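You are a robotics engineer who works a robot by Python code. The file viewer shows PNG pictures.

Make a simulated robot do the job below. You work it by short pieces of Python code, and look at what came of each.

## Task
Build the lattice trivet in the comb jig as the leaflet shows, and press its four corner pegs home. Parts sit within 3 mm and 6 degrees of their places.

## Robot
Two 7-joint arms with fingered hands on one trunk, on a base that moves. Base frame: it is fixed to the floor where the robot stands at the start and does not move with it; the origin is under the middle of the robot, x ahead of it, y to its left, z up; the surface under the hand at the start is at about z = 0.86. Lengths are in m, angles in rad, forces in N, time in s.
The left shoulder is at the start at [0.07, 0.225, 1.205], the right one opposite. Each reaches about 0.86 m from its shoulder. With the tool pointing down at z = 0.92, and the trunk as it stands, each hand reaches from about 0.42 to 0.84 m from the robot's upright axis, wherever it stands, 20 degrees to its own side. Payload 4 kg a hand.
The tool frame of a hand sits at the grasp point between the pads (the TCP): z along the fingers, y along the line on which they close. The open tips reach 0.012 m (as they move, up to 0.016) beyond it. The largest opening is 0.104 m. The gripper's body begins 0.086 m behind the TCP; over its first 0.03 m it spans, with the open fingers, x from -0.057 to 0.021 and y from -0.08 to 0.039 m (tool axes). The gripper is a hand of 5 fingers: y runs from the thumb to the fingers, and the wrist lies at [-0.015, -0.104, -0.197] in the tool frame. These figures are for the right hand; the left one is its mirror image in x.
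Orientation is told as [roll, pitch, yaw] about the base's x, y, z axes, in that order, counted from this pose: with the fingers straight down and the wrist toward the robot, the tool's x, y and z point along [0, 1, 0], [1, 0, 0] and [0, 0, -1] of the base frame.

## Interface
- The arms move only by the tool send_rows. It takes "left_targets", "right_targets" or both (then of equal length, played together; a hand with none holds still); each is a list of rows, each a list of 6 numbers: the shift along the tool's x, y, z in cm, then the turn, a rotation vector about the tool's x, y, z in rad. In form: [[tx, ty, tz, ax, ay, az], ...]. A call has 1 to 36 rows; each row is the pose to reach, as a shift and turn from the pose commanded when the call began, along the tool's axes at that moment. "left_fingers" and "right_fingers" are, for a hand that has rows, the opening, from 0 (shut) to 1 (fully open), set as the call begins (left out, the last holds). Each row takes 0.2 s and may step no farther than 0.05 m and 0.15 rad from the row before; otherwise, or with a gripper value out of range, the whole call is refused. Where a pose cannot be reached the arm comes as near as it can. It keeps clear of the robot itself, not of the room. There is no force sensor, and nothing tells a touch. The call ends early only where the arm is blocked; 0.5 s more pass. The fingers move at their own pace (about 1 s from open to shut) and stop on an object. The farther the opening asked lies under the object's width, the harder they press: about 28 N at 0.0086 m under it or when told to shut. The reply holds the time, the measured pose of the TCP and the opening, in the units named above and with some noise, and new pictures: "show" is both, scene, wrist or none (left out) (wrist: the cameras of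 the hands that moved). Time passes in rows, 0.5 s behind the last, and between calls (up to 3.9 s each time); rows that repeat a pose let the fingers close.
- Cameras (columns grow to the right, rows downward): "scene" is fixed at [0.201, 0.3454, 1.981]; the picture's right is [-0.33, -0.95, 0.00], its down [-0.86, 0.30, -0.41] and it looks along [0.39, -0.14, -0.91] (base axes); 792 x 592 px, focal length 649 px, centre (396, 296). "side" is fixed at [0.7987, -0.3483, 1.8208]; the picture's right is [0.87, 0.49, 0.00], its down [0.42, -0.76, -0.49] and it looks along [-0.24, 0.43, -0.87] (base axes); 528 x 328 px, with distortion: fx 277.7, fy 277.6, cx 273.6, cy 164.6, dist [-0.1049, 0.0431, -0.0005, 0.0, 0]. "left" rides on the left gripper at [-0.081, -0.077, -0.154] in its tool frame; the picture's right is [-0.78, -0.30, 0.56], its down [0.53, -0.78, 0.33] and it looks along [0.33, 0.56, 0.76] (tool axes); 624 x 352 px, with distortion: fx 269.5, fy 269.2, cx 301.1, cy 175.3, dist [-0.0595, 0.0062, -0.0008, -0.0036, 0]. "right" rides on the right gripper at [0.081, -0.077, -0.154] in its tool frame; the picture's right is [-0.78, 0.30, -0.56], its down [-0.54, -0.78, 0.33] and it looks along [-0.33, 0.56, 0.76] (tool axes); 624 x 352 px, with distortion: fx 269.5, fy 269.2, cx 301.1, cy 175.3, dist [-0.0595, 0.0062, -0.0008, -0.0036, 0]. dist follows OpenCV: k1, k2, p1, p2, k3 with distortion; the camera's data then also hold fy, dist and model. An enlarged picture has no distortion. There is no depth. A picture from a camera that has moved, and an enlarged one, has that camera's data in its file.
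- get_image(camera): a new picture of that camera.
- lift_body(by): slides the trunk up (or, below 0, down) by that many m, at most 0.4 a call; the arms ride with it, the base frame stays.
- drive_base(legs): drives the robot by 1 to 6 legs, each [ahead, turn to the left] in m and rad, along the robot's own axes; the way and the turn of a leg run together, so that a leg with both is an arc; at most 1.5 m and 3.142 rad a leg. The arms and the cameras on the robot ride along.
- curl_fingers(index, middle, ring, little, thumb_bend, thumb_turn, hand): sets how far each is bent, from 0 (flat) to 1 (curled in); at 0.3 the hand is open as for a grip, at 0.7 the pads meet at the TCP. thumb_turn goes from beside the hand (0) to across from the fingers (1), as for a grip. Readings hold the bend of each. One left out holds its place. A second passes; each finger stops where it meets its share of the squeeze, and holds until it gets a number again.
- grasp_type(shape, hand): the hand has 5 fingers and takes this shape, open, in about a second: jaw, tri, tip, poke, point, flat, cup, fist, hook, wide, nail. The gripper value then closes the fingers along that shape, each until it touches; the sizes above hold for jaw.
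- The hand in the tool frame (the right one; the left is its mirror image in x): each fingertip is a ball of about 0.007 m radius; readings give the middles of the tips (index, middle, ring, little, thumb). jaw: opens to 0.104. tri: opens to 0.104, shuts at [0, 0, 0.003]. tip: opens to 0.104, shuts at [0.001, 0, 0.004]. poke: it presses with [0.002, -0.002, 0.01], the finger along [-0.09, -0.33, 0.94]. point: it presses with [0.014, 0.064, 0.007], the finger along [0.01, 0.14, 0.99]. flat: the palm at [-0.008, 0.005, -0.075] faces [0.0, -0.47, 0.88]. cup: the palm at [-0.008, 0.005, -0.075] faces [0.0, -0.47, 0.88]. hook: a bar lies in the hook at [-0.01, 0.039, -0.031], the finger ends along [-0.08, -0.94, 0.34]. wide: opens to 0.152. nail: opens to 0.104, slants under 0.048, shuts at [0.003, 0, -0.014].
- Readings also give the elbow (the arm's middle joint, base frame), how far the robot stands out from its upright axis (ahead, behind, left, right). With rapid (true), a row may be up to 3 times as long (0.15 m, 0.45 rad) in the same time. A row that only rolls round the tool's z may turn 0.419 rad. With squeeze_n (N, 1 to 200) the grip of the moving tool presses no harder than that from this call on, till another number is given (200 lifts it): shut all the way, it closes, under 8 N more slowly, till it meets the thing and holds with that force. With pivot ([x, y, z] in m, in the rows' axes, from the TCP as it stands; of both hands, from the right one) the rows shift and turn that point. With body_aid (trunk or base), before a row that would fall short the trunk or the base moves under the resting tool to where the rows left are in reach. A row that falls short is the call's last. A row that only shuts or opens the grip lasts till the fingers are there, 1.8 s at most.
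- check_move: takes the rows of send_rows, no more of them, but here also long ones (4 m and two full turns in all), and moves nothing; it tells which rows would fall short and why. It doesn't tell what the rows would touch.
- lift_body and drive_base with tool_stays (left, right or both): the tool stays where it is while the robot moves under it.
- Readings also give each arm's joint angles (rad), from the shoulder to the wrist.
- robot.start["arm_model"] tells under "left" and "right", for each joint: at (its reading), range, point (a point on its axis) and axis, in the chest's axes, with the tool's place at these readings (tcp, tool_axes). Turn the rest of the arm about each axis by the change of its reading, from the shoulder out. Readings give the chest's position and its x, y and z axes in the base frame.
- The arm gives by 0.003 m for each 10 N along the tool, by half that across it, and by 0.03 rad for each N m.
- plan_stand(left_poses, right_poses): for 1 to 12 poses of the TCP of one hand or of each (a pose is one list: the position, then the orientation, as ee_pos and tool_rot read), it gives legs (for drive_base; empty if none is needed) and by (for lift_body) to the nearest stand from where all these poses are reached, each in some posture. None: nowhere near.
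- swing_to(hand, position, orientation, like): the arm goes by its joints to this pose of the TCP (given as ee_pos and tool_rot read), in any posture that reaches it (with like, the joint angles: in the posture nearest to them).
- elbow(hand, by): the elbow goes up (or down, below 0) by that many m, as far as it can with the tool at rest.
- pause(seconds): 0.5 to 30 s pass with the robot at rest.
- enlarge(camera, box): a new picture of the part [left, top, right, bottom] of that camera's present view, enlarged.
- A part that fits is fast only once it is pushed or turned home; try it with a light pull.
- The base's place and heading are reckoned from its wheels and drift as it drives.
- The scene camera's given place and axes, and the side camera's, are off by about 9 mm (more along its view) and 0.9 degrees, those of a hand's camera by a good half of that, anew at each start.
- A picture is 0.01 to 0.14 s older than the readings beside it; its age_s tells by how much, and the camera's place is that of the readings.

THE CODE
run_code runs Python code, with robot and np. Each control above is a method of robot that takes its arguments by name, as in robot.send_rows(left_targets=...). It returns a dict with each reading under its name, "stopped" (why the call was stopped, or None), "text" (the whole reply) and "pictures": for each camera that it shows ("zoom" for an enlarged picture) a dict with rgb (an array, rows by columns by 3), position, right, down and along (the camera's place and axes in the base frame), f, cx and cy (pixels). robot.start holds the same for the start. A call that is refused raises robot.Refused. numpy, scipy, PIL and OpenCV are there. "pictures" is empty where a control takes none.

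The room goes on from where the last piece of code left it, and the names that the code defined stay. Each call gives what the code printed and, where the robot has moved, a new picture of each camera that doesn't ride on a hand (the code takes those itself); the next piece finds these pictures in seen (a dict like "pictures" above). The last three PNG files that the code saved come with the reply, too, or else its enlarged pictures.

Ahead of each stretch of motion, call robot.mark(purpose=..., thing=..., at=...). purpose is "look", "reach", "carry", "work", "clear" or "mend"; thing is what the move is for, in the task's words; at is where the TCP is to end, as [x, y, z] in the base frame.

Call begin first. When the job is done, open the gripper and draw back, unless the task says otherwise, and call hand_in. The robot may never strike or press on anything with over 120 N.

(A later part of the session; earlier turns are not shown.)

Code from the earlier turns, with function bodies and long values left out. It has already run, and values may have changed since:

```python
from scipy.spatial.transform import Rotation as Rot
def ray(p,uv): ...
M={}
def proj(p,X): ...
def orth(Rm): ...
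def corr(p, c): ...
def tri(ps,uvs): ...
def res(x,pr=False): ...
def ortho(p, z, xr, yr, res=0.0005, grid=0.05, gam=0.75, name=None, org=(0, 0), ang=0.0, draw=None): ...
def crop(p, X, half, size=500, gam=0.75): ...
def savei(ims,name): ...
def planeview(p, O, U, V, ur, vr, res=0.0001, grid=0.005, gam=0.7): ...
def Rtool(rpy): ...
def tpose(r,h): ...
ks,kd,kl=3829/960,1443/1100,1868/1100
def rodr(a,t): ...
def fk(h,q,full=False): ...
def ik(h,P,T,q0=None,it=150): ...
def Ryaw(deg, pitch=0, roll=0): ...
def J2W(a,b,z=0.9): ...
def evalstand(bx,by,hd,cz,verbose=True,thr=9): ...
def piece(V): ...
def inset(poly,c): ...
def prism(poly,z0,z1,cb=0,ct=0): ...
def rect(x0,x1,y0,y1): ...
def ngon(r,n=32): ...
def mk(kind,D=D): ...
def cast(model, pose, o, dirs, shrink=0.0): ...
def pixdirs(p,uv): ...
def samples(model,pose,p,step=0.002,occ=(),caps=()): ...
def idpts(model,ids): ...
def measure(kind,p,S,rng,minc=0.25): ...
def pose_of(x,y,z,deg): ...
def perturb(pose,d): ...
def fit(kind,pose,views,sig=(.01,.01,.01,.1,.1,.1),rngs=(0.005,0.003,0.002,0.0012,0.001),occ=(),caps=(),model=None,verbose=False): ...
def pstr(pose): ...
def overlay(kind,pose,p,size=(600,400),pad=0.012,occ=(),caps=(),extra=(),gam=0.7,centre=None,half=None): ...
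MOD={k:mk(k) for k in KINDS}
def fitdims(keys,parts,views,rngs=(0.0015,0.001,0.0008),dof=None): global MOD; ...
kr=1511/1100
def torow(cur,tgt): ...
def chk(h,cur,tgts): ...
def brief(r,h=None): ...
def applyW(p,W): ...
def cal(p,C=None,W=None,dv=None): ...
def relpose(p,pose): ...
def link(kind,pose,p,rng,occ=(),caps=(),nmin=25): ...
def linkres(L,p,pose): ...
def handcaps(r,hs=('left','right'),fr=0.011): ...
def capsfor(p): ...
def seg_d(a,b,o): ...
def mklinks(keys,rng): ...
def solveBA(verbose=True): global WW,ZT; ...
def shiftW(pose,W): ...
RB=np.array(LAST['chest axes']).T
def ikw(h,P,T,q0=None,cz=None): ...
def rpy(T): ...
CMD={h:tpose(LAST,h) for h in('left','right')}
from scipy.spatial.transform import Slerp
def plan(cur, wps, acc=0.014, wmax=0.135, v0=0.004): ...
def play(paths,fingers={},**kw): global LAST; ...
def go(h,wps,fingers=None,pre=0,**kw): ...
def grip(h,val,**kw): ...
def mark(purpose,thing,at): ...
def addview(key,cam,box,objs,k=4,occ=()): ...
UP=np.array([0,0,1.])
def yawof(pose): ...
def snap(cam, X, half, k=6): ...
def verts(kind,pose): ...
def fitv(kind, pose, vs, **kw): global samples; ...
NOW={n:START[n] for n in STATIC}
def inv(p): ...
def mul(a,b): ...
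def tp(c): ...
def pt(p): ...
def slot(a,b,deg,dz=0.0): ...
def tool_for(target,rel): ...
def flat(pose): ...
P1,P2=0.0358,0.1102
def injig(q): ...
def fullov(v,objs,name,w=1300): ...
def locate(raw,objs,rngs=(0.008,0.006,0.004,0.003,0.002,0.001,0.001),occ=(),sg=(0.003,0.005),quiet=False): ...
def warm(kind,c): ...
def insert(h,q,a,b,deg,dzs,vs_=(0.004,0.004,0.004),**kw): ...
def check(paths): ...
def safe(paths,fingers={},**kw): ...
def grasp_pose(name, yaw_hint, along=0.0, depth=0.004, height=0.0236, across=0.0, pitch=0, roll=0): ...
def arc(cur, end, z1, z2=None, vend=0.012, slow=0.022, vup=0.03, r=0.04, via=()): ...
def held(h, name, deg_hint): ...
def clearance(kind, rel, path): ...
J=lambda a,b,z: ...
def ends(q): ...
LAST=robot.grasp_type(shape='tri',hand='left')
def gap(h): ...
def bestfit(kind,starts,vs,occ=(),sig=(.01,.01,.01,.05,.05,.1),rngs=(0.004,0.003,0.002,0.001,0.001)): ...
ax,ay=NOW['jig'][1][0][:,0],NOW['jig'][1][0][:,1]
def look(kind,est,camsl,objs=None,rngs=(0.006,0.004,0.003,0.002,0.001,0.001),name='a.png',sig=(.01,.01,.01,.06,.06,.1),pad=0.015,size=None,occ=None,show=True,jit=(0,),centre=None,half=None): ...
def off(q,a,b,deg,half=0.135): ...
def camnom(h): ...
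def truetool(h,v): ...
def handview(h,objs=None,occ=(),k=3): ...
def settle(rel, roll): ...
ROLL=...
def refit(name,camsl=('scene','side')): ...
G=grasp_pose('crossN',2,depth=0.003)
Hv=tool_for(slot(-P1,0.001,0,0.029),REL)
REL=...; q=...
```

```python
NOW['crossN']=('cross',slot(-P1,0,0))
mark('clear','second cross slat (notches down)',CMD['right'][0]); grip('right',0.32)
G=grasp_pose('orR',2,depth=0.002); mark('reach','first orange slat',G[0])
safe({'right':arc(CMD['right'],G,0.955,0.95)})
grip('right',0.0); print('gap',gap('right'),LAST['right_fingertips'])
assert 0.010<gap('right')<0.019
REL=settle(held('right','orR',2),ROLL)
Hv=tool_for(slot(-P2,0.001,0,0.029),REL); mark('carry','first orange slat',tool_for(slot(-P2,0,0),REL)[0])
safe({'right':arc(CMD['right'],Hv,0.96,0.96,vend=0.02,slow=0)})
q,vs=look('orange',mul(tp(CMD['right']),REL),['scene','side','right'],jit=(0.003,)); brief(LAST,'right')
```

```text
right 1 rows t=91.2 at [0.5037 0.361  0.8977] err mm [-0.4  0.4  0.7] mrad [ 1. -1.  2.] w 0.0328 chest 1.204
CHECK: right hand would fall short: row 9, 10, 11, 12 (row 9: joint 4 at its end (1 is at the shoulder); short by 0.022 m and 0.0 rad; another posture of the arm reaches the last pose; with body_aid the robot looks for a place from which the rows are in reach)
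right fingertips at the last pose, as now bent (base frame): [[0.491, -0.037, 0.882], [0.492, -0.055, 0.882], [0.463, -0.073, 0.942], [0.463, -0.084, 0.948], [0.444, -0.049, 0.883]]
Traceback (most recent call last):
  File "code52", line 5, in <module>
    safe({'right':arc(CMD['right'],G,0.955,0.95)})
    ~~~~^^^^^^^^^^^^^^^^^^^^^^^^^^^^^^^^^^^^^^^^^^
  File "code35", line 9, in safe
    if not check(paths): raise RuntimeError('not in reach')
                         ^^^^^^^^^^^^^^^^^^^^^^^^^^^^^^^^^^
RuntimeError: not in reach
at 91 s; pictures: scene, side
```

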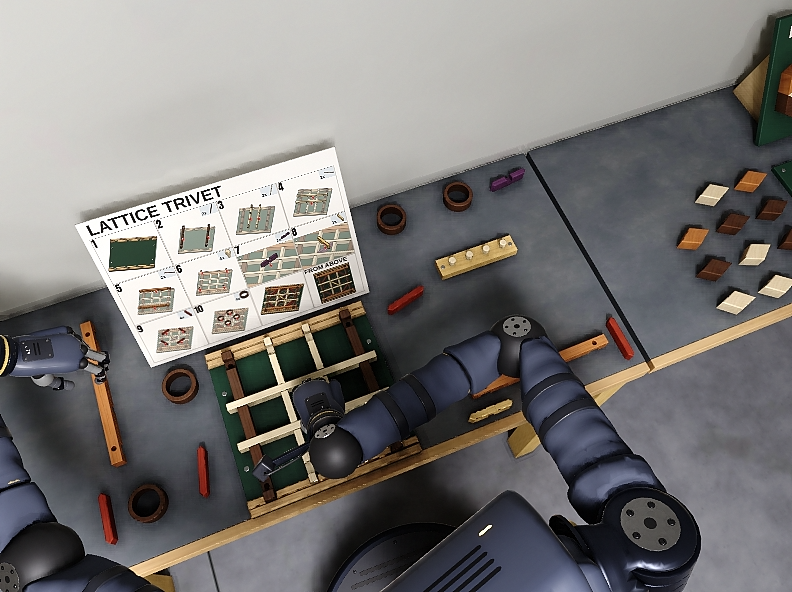

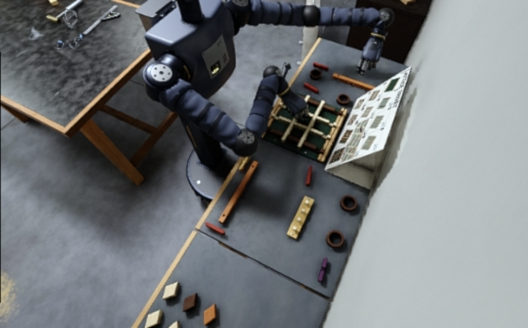

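```python
def shwr(h,path):
    s=1 if h=='right' else -1; sh=np.array(LAST['chest position'])+RB@np.array([0.07,-0.225*s,0]); d=[np.linalg.norm(P+T@np.array([-0.015*s,-0.104,-0.197])-sh) for P,T in path]; return round(min(d),3),round(max(d),3)
c=CMD['right']
p1=plan(c,[(np.r_[c[0][:2],0.95],c[1],0.03,0.035),(np.array([0.54,0.07,0.95]),G[1],0.045,0.09),(G[0]+UP*0.036,G[1],0.04,0.014),(G[0]+UP*0.02,G[1],0.02,0),(G[0],G[1],0.012)])
print(shwr('right',p1))
rel=settle(mul(inv(tp(G)),NOW['orR'][1]),ROLL); Hv=tool_for(slot(-P2,0.001,0,0.029),rel)
p2=plan(G,[(G[0]+UP*0.03,G[1],0.02,0.02),(np.array([0.535,0.03,0.95]),G[1],0.045,0.06),(np.array([0.50,0.19,0.96]),Hv[1],0.045,0.08),(Hv[0]+UP*0.03,Hv[1],0.045,0.028),(Hv[0],Hv[1],0.02)])
print(shwr('right',p2),len(p1),len(p2)); assert check({'right':p1+p2[1::2]+[p2[-1]]})
safe({'right':p1})
grip('right',0.0); print('gap',gap('right'),LAST['right_fingertips'])
assert 0.010<gap('right')<0.019
REL=settle(held('right','orR',2),ROLL); mark('carry','first orange slat',tool_for(slot(-P2,0,0),REL)[0])
safe({'right':p2})
q,vs=look('orange',mul(tp(CMD['right']),REL),['scene','side','right'],jit=(0.003,)); brief(LAST,'right')
```

```text
(np.float64(0.256), np.float64(0.398))
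(np.float64(0.26), np.float64(0.346)) 16 15
right 16 rows t=94.9 at [ 0.4701 -0.0488  0.8868] err mm [ 1.2 -1.4  0.5] mrad [2. 2. 2.] w 0.0328 chest 1.206
right 1 rows t=96.4 at [ 0.4698 -0.0487  0.8867] err mm [ 0.9 -1.3  0.4] mrad [-0. -0. -1.] w 0.0121 chest 1.206
gap 0.013 [[0.009, 0.0113, 0.0037], [-0.0089, 0.0115, 0.0037], [-0.025, -0.0077, -0.0597], [-0.0361, -0.0071, -0.0658], [-0.0003, -0.0156, 0.0021]]
right 15 rows t=99.9 at [0.4279 0.3558 0.9266] err mm [-0.6  0.  -0.1] mrad [3. 0. 1.] w 0.0115 chest 1.205
 located right [ 1.3 -0.   0.3  1.4 -0.9  0.5] [('crossN', 163, 0.85), ('darkA', 258, 0.95), ('lightB', 213, 0.91), ('redL1', 143, 1.0), ('jig', 485, 0.94), ('lightA', 98, 0.85), ('crossF', 190, 0.97), ('ringLF', 37, 0.97)]
orange in jig (-0.1112 -0.0013 0.0288) yaw 0.16 lengthtilt -0.03 roll -0.11 [175, 170, 210] inl 0.95 sd [0.07 0.06 0.15 1.55 3.86 0.6 ] | expected (-0.1102 0.0010 0.0290) yaw -0.00 lengthtilt 0.00 roll -0.00
ends [array([-110.9, -136.3,   28.8]), array([-111.6,  133.7,   28.7])]
t 99.9 stopped None base [0.0818, 0.2713, 0.006] chest z 1.2054
right [0.4279, 0.3558, 0.9266] [0.003, -0.035, 0.042] w 0.0115 tri q [1.456, -0.023, -1.794, 2.133, 0.777, -1.813, 2.11] elbow [0.4812, 0.0734, 1.1626]
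  tips [[0.009, 0.0113, 0.0037], [-0.0089, 0.0115, 0.0037], [-0.0244, -0.0051, -0.0649], [-0.0374, -0.0047, -0.0697], [-0.0003, -0.0156, 0.0021]] bend [0.67, 0.67, 1.0, 1.0, 0.63, 1.0]
at 100 s; pictures: scene, side, a.png
```

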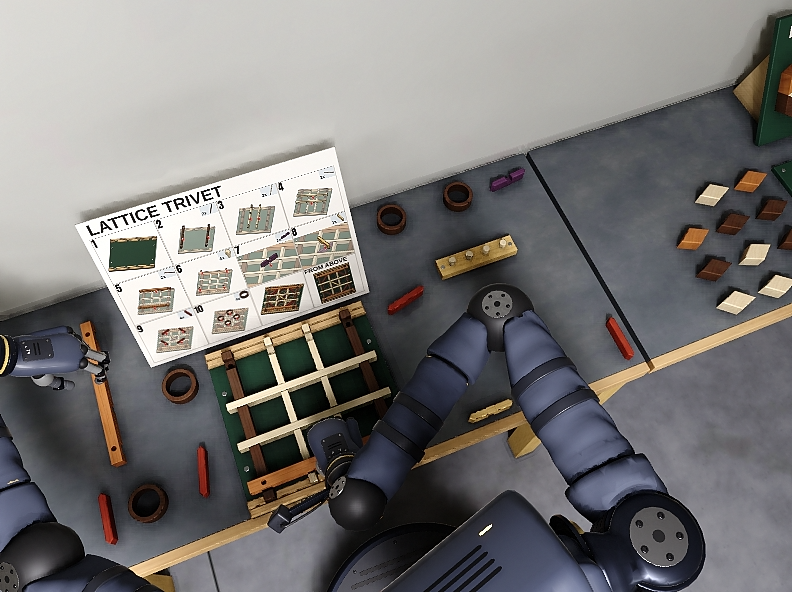

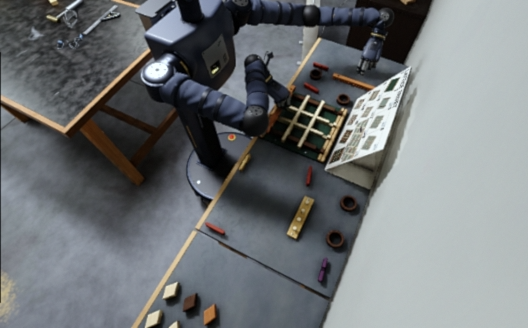

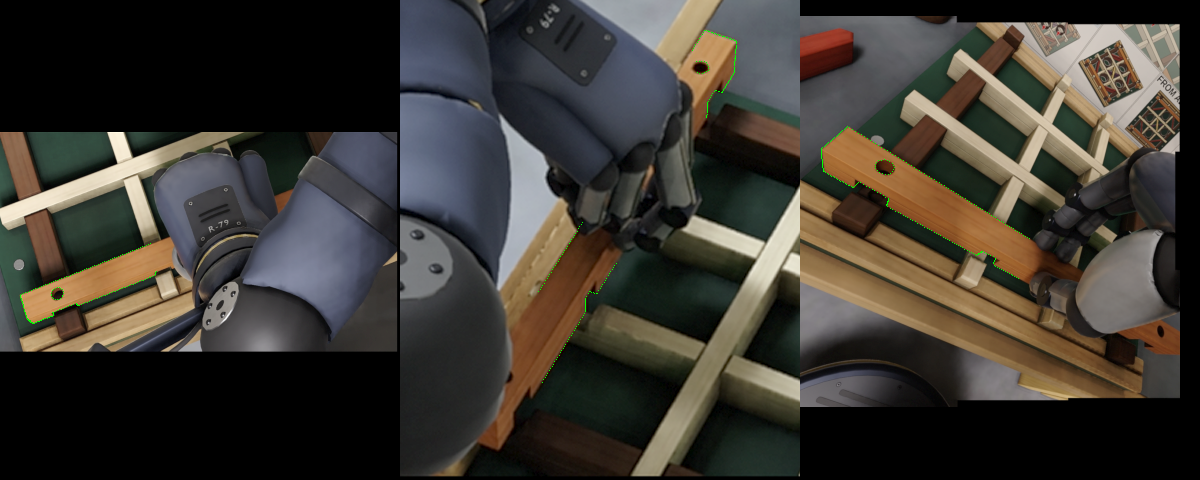

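```python
r,REL=insert('right',q,-P2,0,0,(0.026,0.0145),(0.002,0.004))
q,vs=look('orange',mul(tp(CMD['right']),REL),['scene','side','right'],rngs=(0.003,0.002,0.001,0.001),show=False)
print('off',off(q,-P2,0,0))
if off(q,-P2,0,0)<0.0012:
    r,REL=insert('right',q,-P2,0,0,(0.0128,-0.0005),(0.002,0.0035))
    q,vs=look('orange',mul(tp(CMD['right']),REL),['scene','side','right'],jit=(0.004,),name='b.png')
```

```text
right 5 rows t=101.3 at [0.4293 0.3575 0.912 ] err mm [-0.2  0.4 -0.5] mrad [ 3. -2.  3.] w 0.0115 chest 1.205
 located right [ 2.5  1.5  0.5  1.5 -1.4 -3.2] [('crossN', 164, 0.91), ('darkA', 215, 0.91), ('lightB', 210, 0.92), ('redL1', 110, 1.0), ('jig', 443, 0.87), ('lightA', 106, 0.76), ('crossF', 187, 0.98)]
orange in jig (-0.1097 -0.0007 0.0142) yaw 0.17 lengthtilt 0.00 roll 0.02 [171, 155, 194] inl 0.95 sd [0.07 0.05 0.16 1.65 3.82 0.61] | expected (-0.1102 0.0000 0.0145) yaw -0.00 lengthtilt 0.00 roll -0.00
ends [array([-109.3, -135.7,   14.2]), array([-110. ,  134.3,   14.2])]
off 0.000947650036325183
right 5 rows t=102.6 at [0.4284 0.3582 0.8988] err mm [-0.5  0.4  1. ] mrad [ 5. -2. -3.] w 0.0114 chest 1.207
 located right [ 1.9  1.4  0.3  2.4  1.  -0.5] [('crossN', 158, 0.92), ('darkA', 180, 0.93), ('lightB', 210, 0.94), ('redL1', 56, 1.0), ('jig', 410, 0.87), ('lightA', 95, 0.81), ('crossF', 190, 0.97)]
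orange in jig (-0.1104 0.0000 0.0006) yaw -0.06 lengthtilt -0.07 roll 0.01 [159, 133, 179] inl 0.94 sd [0.07 0.05 0.17 1.78 3.84 0.66] | expected (-0.1102 0.0000 -0.0005) yaw -0.00 lengthtilt 0.00 roll -0.00
ends [array([-110.5, -135. ,    0.8]), array([-110.2,  135. ,    0.4])]
at 103 s; pictures: scene, side, b.png
```

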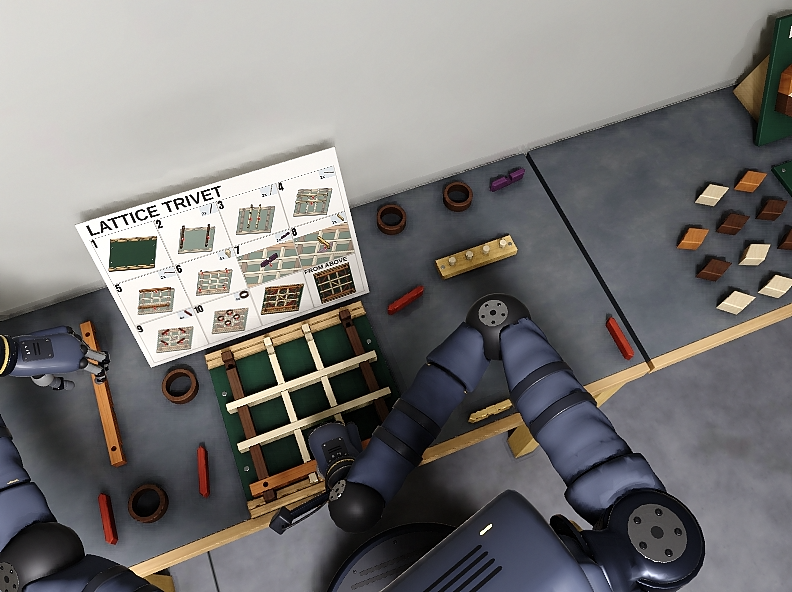

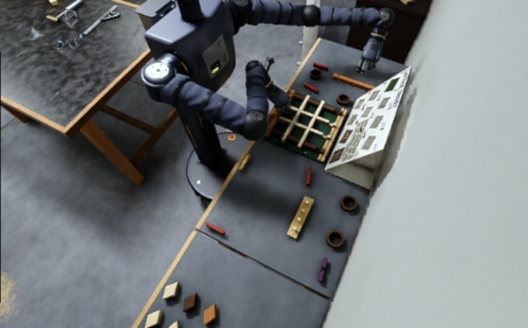

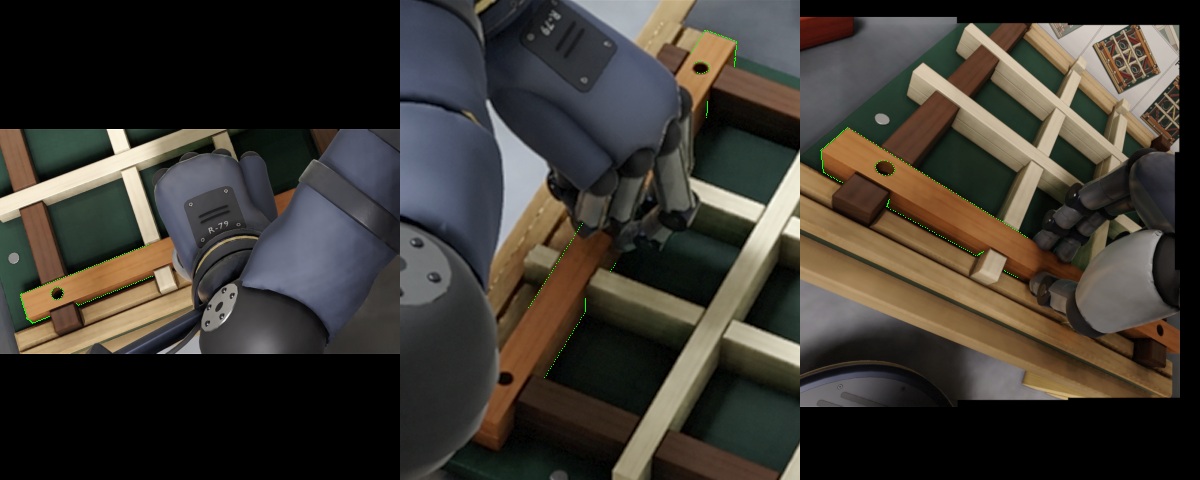

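```python
NOW['orR']=('orange',slot(-P2,0,0))
d0c,r0c=cal(M['d0']),cal(M['r0'])
PEGTOP=[tri([d0c,r0c],[np.array(a)*kd,np.array(b)*kr]) for a,b in zip([(537,665),(519,703),(501,742),(483,782)],[(405,285),(481,330),(552,373),(619,411)])]; print(np.array(PEGTOP))
mark('clear','first orange slat',CMD['right'][0]); grip('right',0.29)
G=grasp_pose('orL',-87,along=-0.008,depth=0.002); mark('reach','second orange slat',G[0])
pr_=arc(CMD['right'],(PEGTOP[0]+UP*0.028,Ryaw(2.4)),0.955,0.955,vend=0.02,slow=0)
pl_=plan(CMD['left'],[(G[0]+UP*0.025,G[1],0.015,0.01),(G[0],G[1],0.01)])
print(shwr('right',pr_),shwr('left',pl_))
safe({'right':pr_,'left':pl_})
grip('left',0.0); print('gap',gap('left'),LAST['left_fingertips'])
assert 0.010<gap('left')<0.019
REL=settle(held('left','orL',-87),ROLL); c=CMD['left']
Hv=tool_for(slot(P2,0,0,0.029),REL); mark('carry','second orange slat',tool_for(slot(P2,0,0),REL)[0])
v1=tool_for(slot(0.085,0.24,-35,0.07),REL)
path=plan(c,[(c[0]+UP*0.06-ax*0.012,c[1],0.025,0.035),(v1[0],v1[1],0.045,0.07),(Hv[0]+UP*0.035,Hv[1],0.045,0.033),(Hv[0],Hv[1],0.02)])
print(len(path),'clearance',clearance('orange',REL,path),shwr('left',path)); assert clearance('orange',REL,path)>0.025
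safe({'left':path})
q,vs=look('orange',mul(tp(CMD['left']),REL),['scene','side','left'],jit=(0.003,))
```

```text
[[ 0.7107  0.0279  0.8979]
 [ 0.7121 -0.0078  0.8979]
 [ 0.7137 -0.0434  0.8971]
 [ 0.7158 -0.0789  0.8977]]
right 1 rows t=104.1 at [0.4283 0.3583 0.8988] err mm [-0.6  0.5  1. ] mrad [ 5. -2. -3.] w 0.0289 chest 1.207
(np.float64(0.325), np.float64(0.465)) (np.float64(0.608), np.float64(0.62))
right 15 rows t=107.5 at [0.7103 0.0273 0.9262] err mm [-0.4 -0.6  0.3] mrad [1. 1. 1.] w 0.0286 chest 1.205
left 15 rows t=107.5 at [0.6673 0.6946 0.8856] err mm [ 1.   0.  -0.7] mrad [ 2.  2. -2.] w 0.0309 chest 1.205
left 1 rows t=108.8 at [0.6673 0.6947 0.8858] err mm [ 1.   0.1 -0.5] mrad [-0.  2. -2.] w 0.0132 chest 1.205
gap 0.0136 [[-0.0088, 0.0129, 0.0037], [0.0091, 0.0125, 0.0039], [0.0251, -0.0072, -0.0573], [0.0365, -0.0083, -0.0638], [0.0001, -0.0149, 0.0031]]
18 clearance 0.04473964110026848 (np.float64(0.38), np.float64(0.617))
left 18 rows t=112.9 at [0.6487 0.3555 0.9272] err mm [-0.4 -0.4  0. ] mrad [-2.  4.  0.] w 0.0122 chest 1.205
 located left [-2.3  0.2 -2.2 -1.9  0.2  1.8] [('darkB', 115, 0.9), ('lightA', 42, 1.0), ('crossF', 250, 0.99), ('jig', 53, 0.85), ('redR1', 89, 1.0)]
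orange in jig (0.1092 0.0022 0.0289) yaw 1.63 lengthtilt -1.26 roll -0.48 [131, 222, 205] inl 0.88 sd [0.1  0.04 0.17 1.84 4.53 0.78] | expected (0.1102 0.0000 0.0290) yaw -0.00 lengthtilt 0.00 roll -0.00
ends [array([ 113. , -132.7,   31.8]), array([105.3, 137.1,  25.9])]
at 113 s; pictures: scene, side, a.png
```

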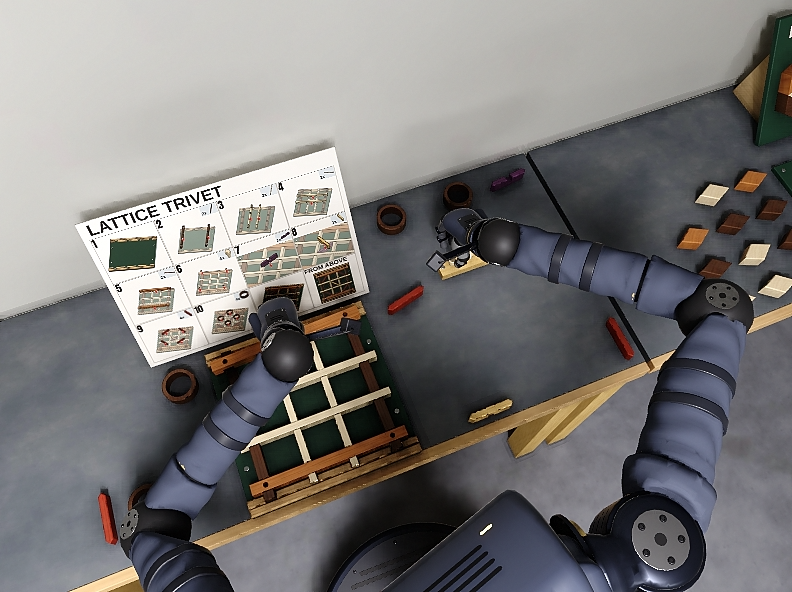

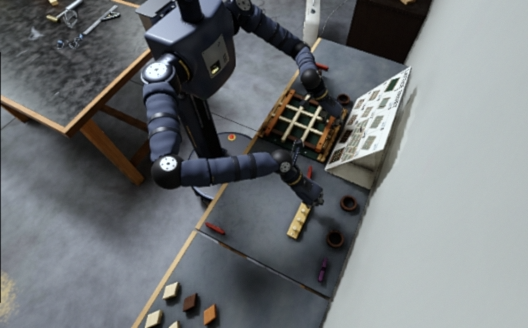

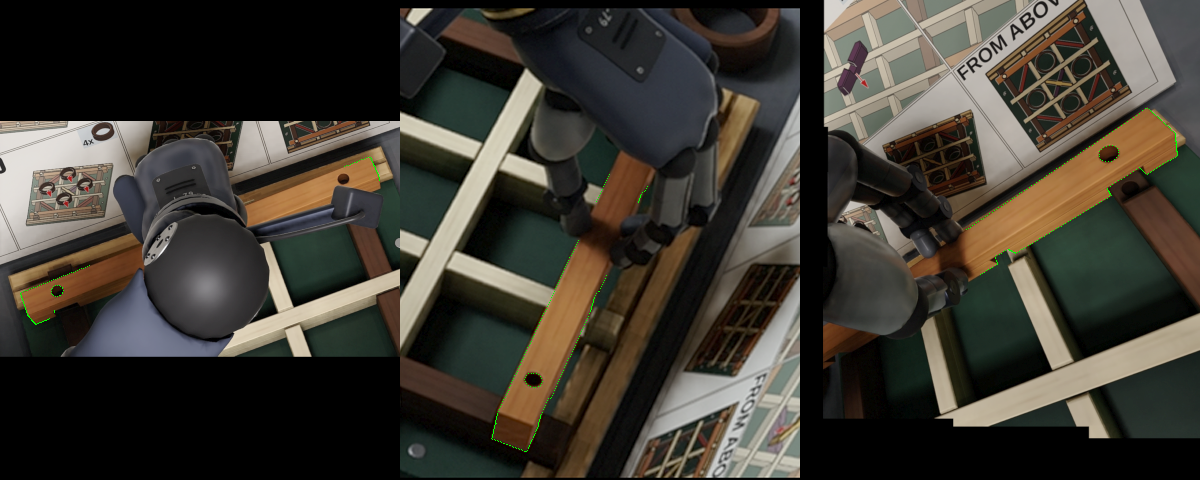

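```python
r,REL=insert('left',q,P2,0,0,(0.0265,0.015),(0.0015,0.004))
q,vs=look('orange',mul(tp(CMD['left']),REL),['scene','side','left'],rngs=(0.003,0.002,0.001,0.001))
print('off',off(q,P2,0,0))
if off(q,P2,0,0)<0.0012:
    r,REL=insert('left',q,P2,0,0,(0.0128,-0.0005),(0.002,0.0035))
    q,vs=look('orange',mul(tp(CMD['left']),REL),['scene','side','left'],jit=(0.004,),name='b.png')
```

```text
left 6 rows t=114.6 at [0.6506 0.3524 0.9199] err mm [ 0.5 -0.8  6.8] mrad [-3. -8. -0.] w 0.0110 chest 1.206
 located left [-1.   0.2 -0.9 -5.  -0.6  2.8] [('darkB', 131, 0.95), ('lightA', 68, 0.97), ('crossF', 232, 0.96), ('jig', 102, 1.0), ('redR1', 94, 1.0)]
orange in jig (0.1105 0.0009 0.0151) yaw 0.25 lengthtilt -0.37 roll 0.48 [68, 95, 136] inl 0.70 sd [0.17 0.1  0.26 2.78 7.49 1.12] | expected (0.1102 0.0000 0.0150) yaw 0.00 lengthtilt 0.00 roll 0.00
ends [array([ 111.1, -134.1,   16. ]), array([109.9, 135.9,  14.3])]
off 0.0008845043162412382
left 6 rows t=116.3 at [0.6511 0.3509 0.9119] err mm [ 1.5 -1.3 14.5] mrad [ -3. -16.  -6.] w 0.0122 chest 1.205
 located left [-3.2 -0.5 -0.3 -3.3 -0.3  2.4] [('darkB', 146, 0.98), ('lightA', 70, 0.94), ('crossF', 238, 0.94), ('jig', 103, 1.0), ('redR1', 89, 1.0)]
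orange in jig (0.1141 -0.0008 0.0001) yaw -0.58 lengthtilt -2.02 roll 0.33 [76, 77, 105] inl 0.64 sd [0.22 0.11 0.32 3.47 9.05 1.46] | expected (0.1102 0.0000 -0.0005) yaw 0.00 lengthtilt 0.00 roll -0.00
ends [array([ 112.7, -135.7,    4.8]), array([115.5, 134.1,  -4.7])]
at 116 s; pictures: scene, side, a.png, b.png
```

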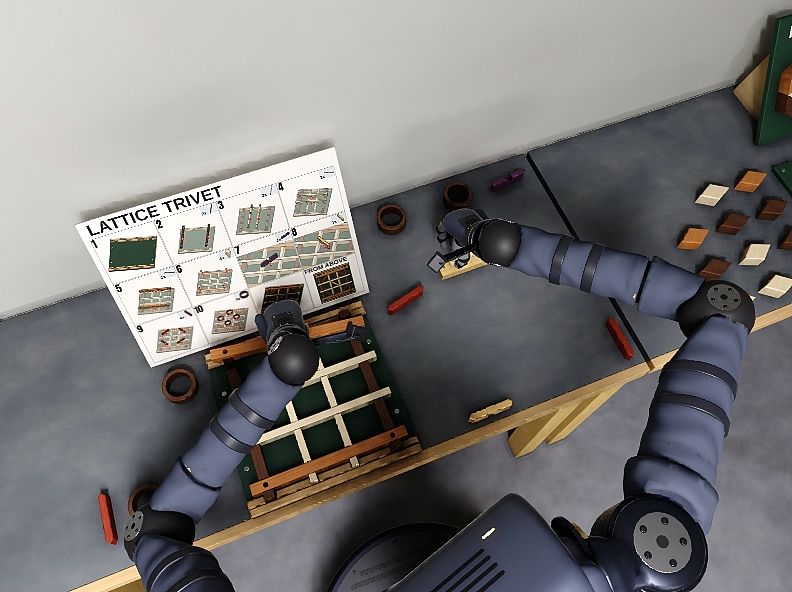

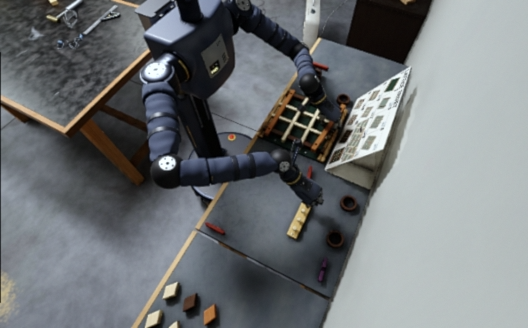

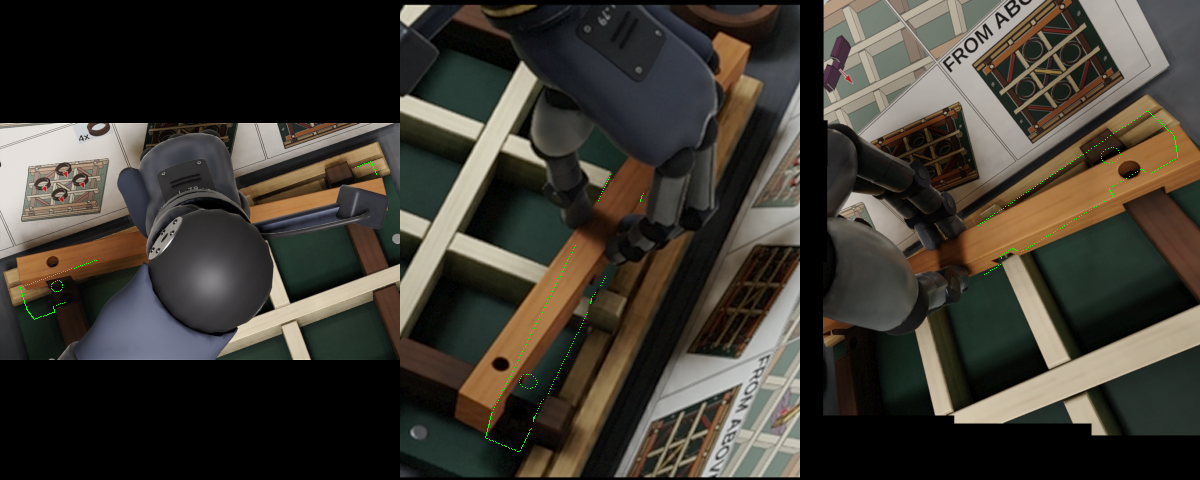

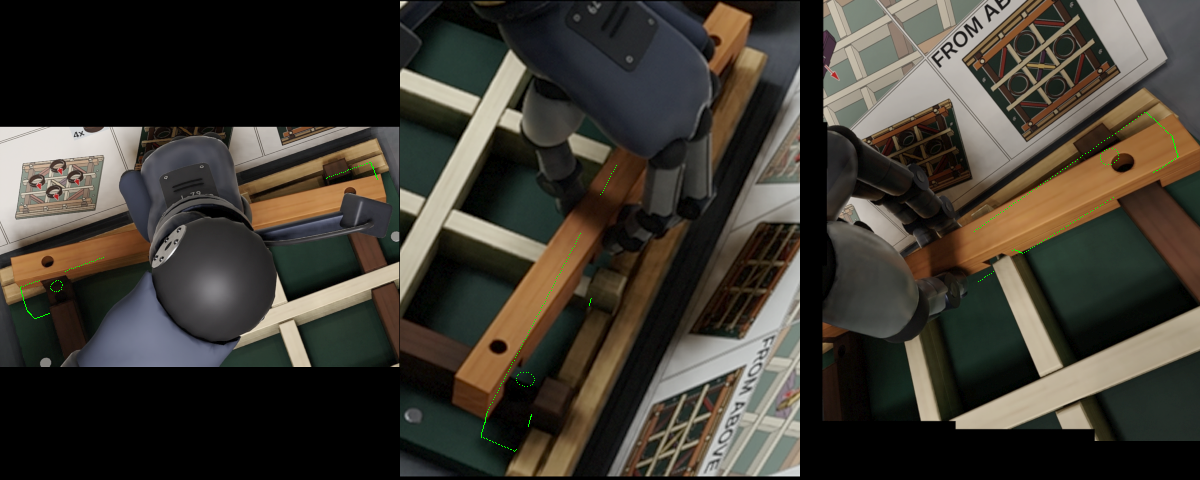

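```python
brief(LAST,'left')
st_=[slot(P2+da,0,yw,dz) for da in(0,0.002) for yw in(-5,-6.5,-8) for dz in(0.018,0.023)]
q,info=bestfit('orange',st_,vs,rngs=(0.006,0.004,0.003,0.002,0.001,0.001)); print(pstr(injig(q)),info['n'],info['inl']); ends(q)
savei([overlay('orange',q,v,(400,480),caps=capsfor(v)) for v in vs],'a.png')
print('in tool',mul(inv(tp(tpose(LAST,'left'))),q))
P,T=tpose(LAST,'left'); savei([crop(vs[1],P,0.04,600,0.55),crop(vs[2],P,0.04,600,0.55)],'b.png')
```

```text
t 116.3 stopped None base [0.0819, 0.2713, 0.006] chest z 1.2053
left [0.6511, 0.3509, 0.9119] [0.025, -0.05, 0.002] w 0.0122 tri q [0.826, 0.41, -0.956, 1.824, 0.332, -1.573, 0.956] elbow [0.3862, 0.6111, 1.0052]
  tips [[-0.0073, 0.0109, 0.0027], [0.0075, 0.0117, 0.0038], [0.0253, -0.0043, -0.0659], [0.037, -0.0048, -0.0701], [0.0036, -0.0151, 0.0019]] bend [0.68, 0.66, 1.0, 1.0, 0.64, 1.0]
(0.1118 -0.0013 0.0236) yaw -7.00 lengthtilt 0.45 roll -3.16 [155, 222, 212] 0.8132427843803056
ends [array([  95.3, -135.2,   22.5]), array([128.3, 132.7,  24.6])]
in tool (array([[-0.0828,  0.9963,  0.0218],
       [ 0.9965,  0.083 , -0.0056],
       [-0.0074,  0.0212, -0.9997]]), array([ 0.0115, -0.0021,  0.0121]))
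at 116 s; pictures: a.png, b.png
```

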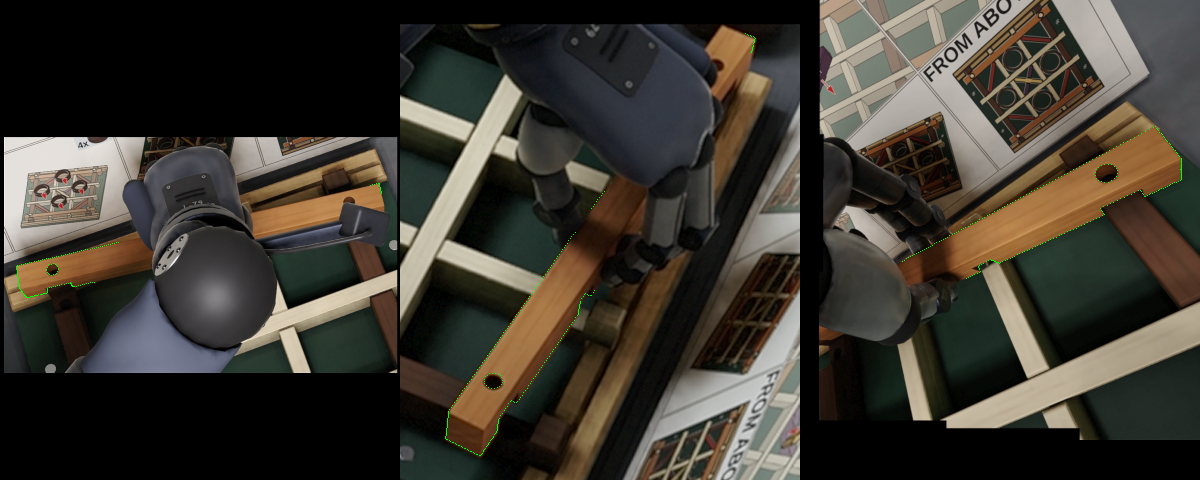

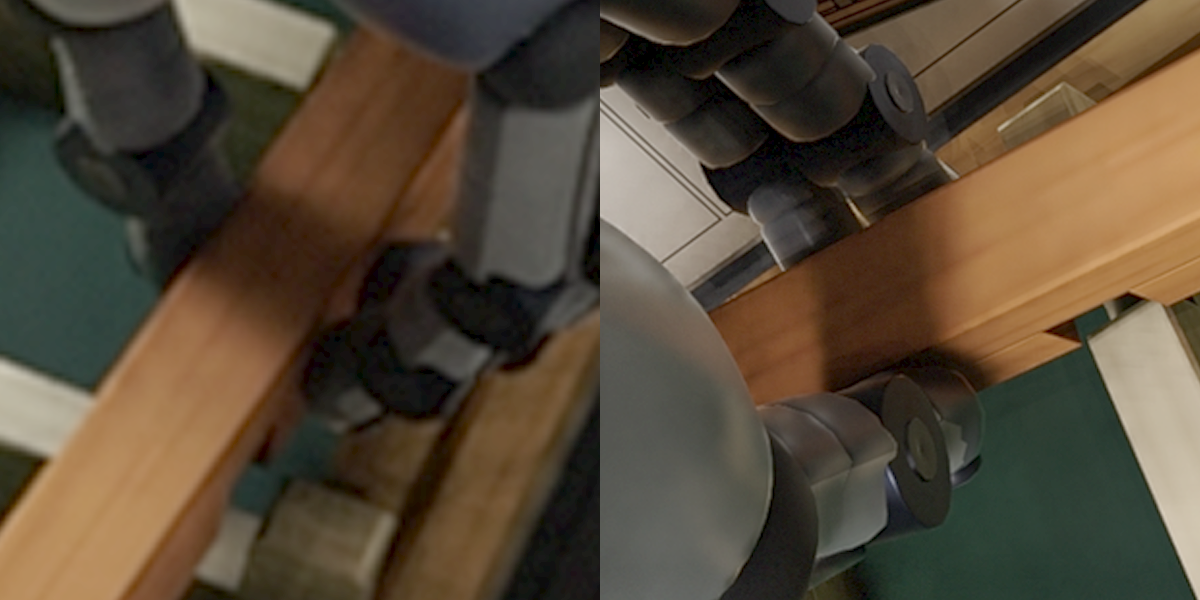

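```python
P,T=tpose(LAST,'left'); REL=mul(inv((T,P)),q); c=CMD['left']
mark('mend','second orange slat',tool_for(slot(P2,0,0,0.0065),REL)[0])
a1=(P+UP*0.0065,T); a2=tool_for(slot(P2,0,0,0.0295),REL)
path=plan(c,[(a1[0],a1[1],0.007,0.002)])+plan(a1,[(a2[0],a2[1],0.003)],wmax=0.135)
path=plan(c,[(a1[0],a1[1],0.007)]); sl=Slerp([0,1],Rot.from_matrix([a1[1],a2[1]])); path+=[(a1[0]+(a2[0]-a1[0])*u,sl(u).as_matrix()) for u in(0.1,0.35,0.65,0.9,1)]
safe({'left':path}); print(LAST['left_fingertips'])
def look2(kind,est,camsl,yaws=(0,),dzs=(0,),lats=(0,),**kw):
    show=kw.pop('show',True); name=kw.pop('name','a.png'); pad=kw.get('pad',0.02); kw['pad']=pad; centre=kw.pop('centre',None); half=kw.pop('half',None)
    import io,contextlib
    with contextlib.redirect_stdout(io.StringIO()): q,vs=look(kind,est,camsl,show=False,**kw)
    occ=[(MOD[NOW[n][0]],NOW[n][1]) for n in NOW if np.linalg.norm(NOW[n][1][1]-est[1])<0.2]
    st_=[q]+[perturb(est,np.r_[est[0][:,0]*l+UP*dz,0,0,np.radians(y)]) for y in yaws for dz in dzs for l in lats]
    q,info=bestfit(kind,st_,vs,rngs=(0.005,0.003,0.002,0.001,0.001),occ=occ,sig=kw.get('sig',(.01,.01,.01,.06,.06,.1)))
    print(kind,'in jig',pstr(injig(q)),info['n'],'inl %.2f'%info['inl'],'| expected',pstr(injig(est)))
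    if kind in('dark','light','cross','orange'): ends(q)
    if show: savei([overlay(kind,q,v,(1200//len(vs),450),caps=capsfor(v),occ=occ,pad=0.012,centre=centre,half=half) for v in vs],name)
    return q,vs,info
q,vs,info=look2('orange',mul(tp(CMD['left']),REL),['scene','side','left'],yaws=(-3,0,3,6),dzs=(0,0.003))
```

```text
left 9 rows t=118.6 at [0.6525 0.3522 0.9191] err mm [ 1.  -0.3  1.3] mrad [-1. -1. -1.] w 0.0118 chest 1.206
[[-0.0086, 0.0116, 0.0038], [0.0087, 0.0132, 0.0041], [0.0253, -0.0043, -0.0659], [0.037, -0.0048, -0.0701], [0.0017, -0.0153, 0.003]]
orange in jig (0.1105 -0.0003 0.0299) yaw 3.63 lengthtilt -0.54 roll 0.92 [113, 223, 216] inl 0.91 | expected (0.1102 0.0000 0.0295) yaw 0.00 lengthtilt 0.00 roll 0.00
ends [array([ 119.1, -135. ,   31.2]), array([101.9, 134.4,  28.6])]
at 119 s; pictures: scene, side, a.png
```

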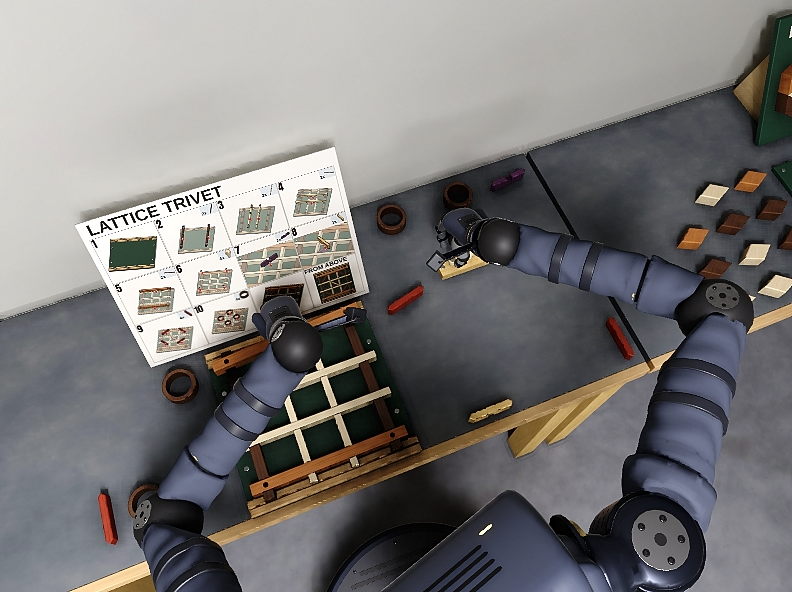

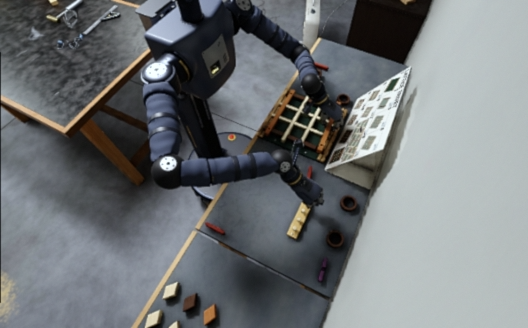

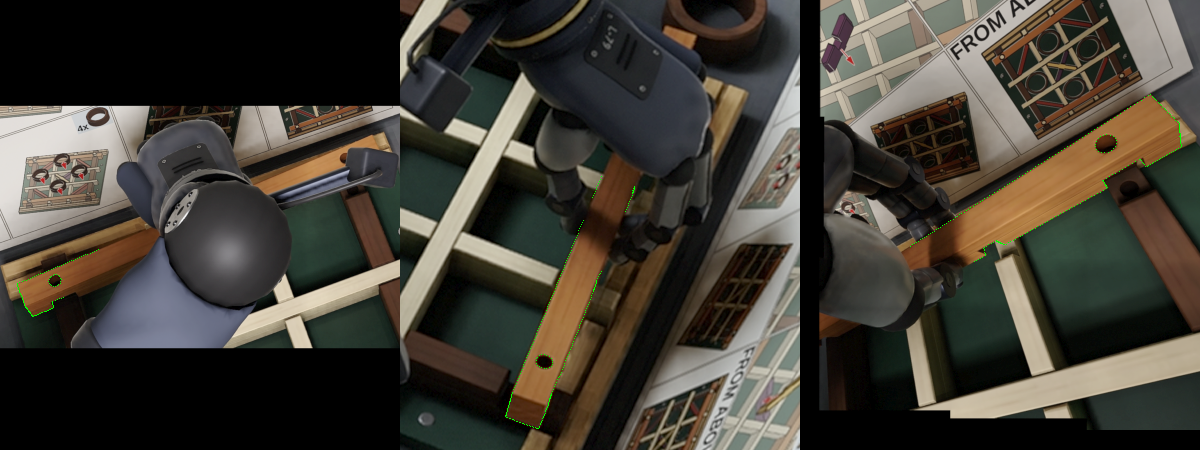

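```python
def glide(h,tgt,n,**kw):
    c=CMD[h]; sl=Slerp([0,1],Rot.from_matrix([c[1],tgt[1]])); us=[0.5-0.5*np.cos(np.pi*(i+1)/n) for i in range(n)]
    return play({h:[(c[0]+(tgt[0]-c[0])*u,sl(u).as_matrix()) for u in us]},**kw)
REL=mul(inv(tp(CMD['left'])),q); glide('left',tool_for(slot(P2,0,0,0.027),REL),4); print(LAST['left_fingertips'])
q,vs,info=look2('orange',mul(tp(CMD['left']),REL),['scene','side','left'],yaws=(-2,0,2))
```

```text
left 4 rows t=119.6 at [0.6499 0.3519 0.9159] err mm [-0.4 -0.6  1.1] mrad [-3.  3.  3.] w 0.0118 chest 1.206
[[-0.0085, 0.0127, 0.0036], [0.0097, 0.0133, 0.004], [0.0253, -0.0043, -0.0659], [0.037, -0.0048, -0.0701], [0.0032, -0.0157, 0.0032]]
orange in jig (0.1103 0.0008 0.0263) yaw -1.25 lengthtilt -0.04 roll -0.12 [132, 217, 213] inl 0.90 | expected (0.1102 0.0000 0.0270) yaw -0.00 lengthtilt 0.00 roll 0.00
ends [array([ 107.4, -134.2,   26.4]), array([113.3, 135.7,  26.2])]
at 120 s; pictures: scene, side, a.png
```

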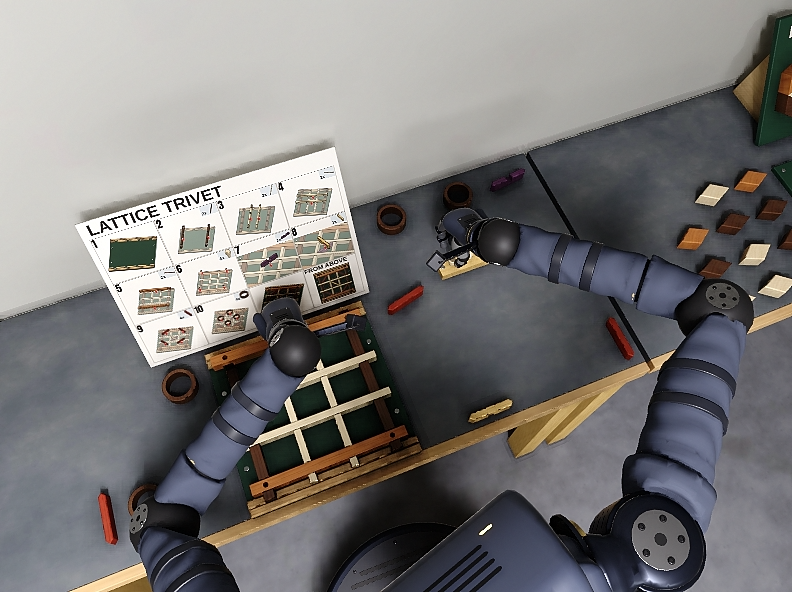

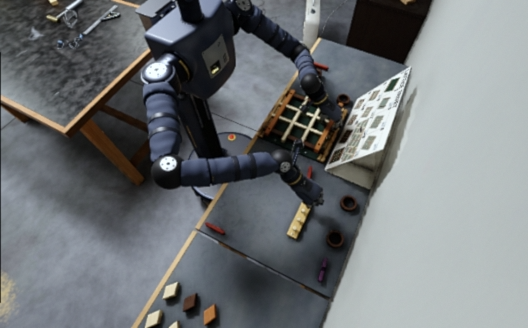

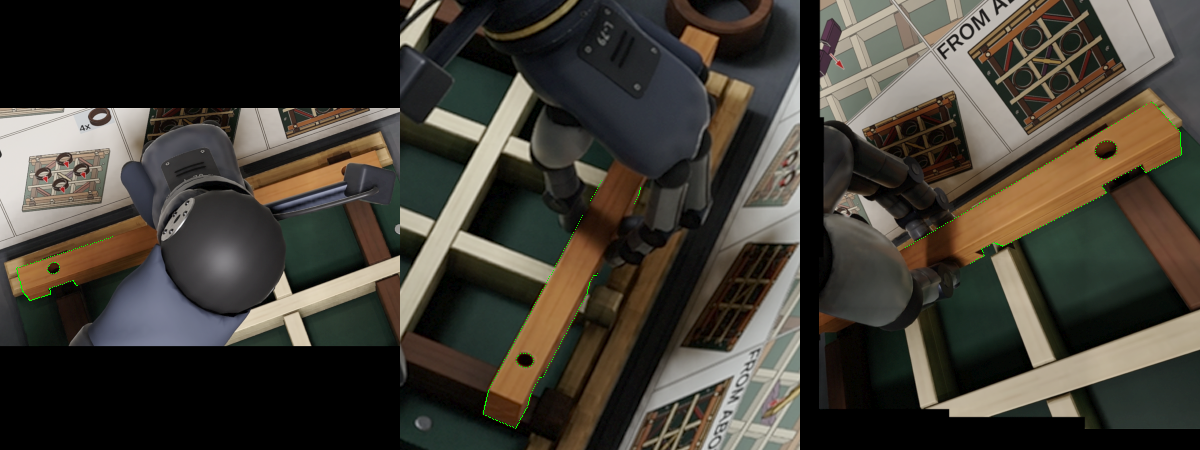

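```python
LAST=robot.pause(seconds=1.0); print(LAST['time'],LAST['left_fingertips'],LAST['left_bend'],LAST['left_gripper_width'])
q,vs,info=look2('orange',q,['scene','side','left'],yaws=(-3,-1.5,0,2),show=False)
```

```text
120.6 [[-0.0085, 0.0127, 0.0036], [0.0097, 0.0133, 0.004], [0.0253, -0.0043, -0.0659], [0.037, -0.0048, -0.0701], [0.0032, -0.0157, 0.0032]] [0.67, 0.66, 1.0, 1.0, 0.64, 1.0] 0.0118
orange in jig (0.1104 0.0007 0.0265) yaw -1.24 lengthtilt -0.08 roll -0.16 [132, 217, 213] inl 0.91 | expected (0.1103 0.0008 0.0263) yaw -1.25 lengthtilt -0.04 roll -0.12
ends [array([ 107.4, -134.3,   26.7]), array([113.3, 135.6,  26.3])]
at 121 s; pictures: scene, side, 911_zoom.png, 912_zoom.png, 913_zoom.png
```

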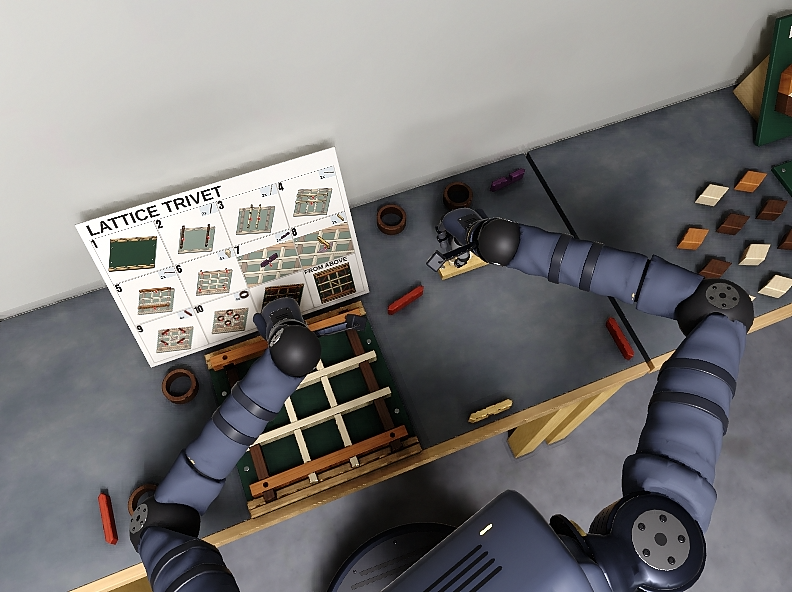

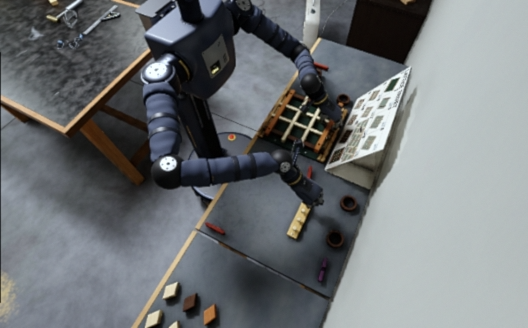

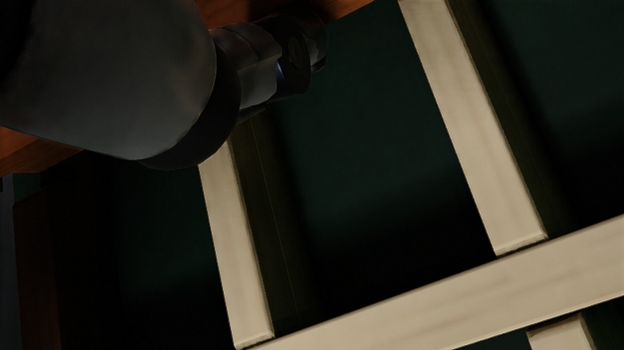

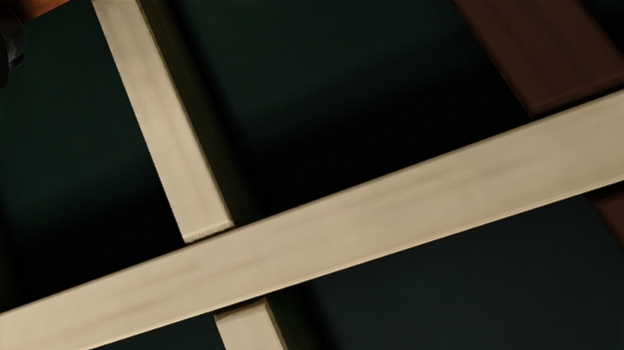

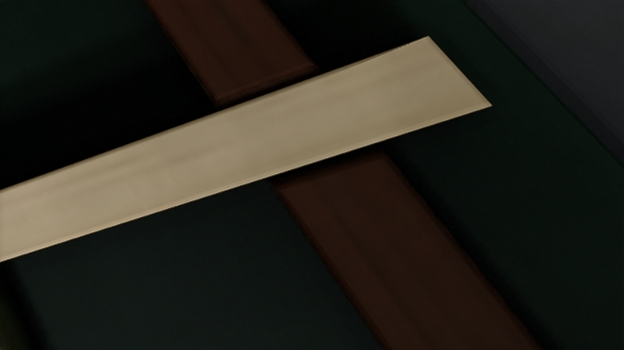

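```python
REL=mul(inv(tp(CMD['left'])),q); c=CMD['left']; a1=tool_for(slot(P2,0,0,0.026),REL); sl=Slerp([0,1],Rot.from_matrix([c[1],a1[1]]))
path=[(c[0]+(a1[0]-c[0])*u,sl(u).as_matrix()) for u in(0.3,0.75,1)]+[tool_for(slot(P2,0,0,dz),REL) for dz in(0.024,0.021,0.019)]
play({'left':path}); print(LAST['left_fingertips'])
q,vs,info=look2('orange',mul(tp(CMD['left']),REL),['scene','side','left'],yaws=(-2,0,2),dzs=(0,0.004))
```

```text
left 6 rows t=122.7 at [0.6508 0.3512 0.9082] err mm [ 0.3 -0.6  0.9] mrad [-2.  2. -3.] w 0.0118 chest 1.206
[[-0.0085, 0.0127, 0.0036], [0.0097, 0.0133, 0.004], [0.0253, -0.0043, -0.0659], [0.037, -0.0048, -0.0701], [0.0032, -0.0157, 0.0032]]
orange in jig (0.1095 -0.0000 0.0183) yaw -0.65 lengthtilt -0.40 roll 0.33 [131, 215, 205] inl 0.87 | expected (0.1102 0.0000 0.0190) yaw -0.00 lengthtilt 0.00 roll -0.00
ends [array([ 107.9, -135. ,   19.2]), array([111. , 135. ,  17.3])]
at 123 s; pictures: scene, side, a.png
```

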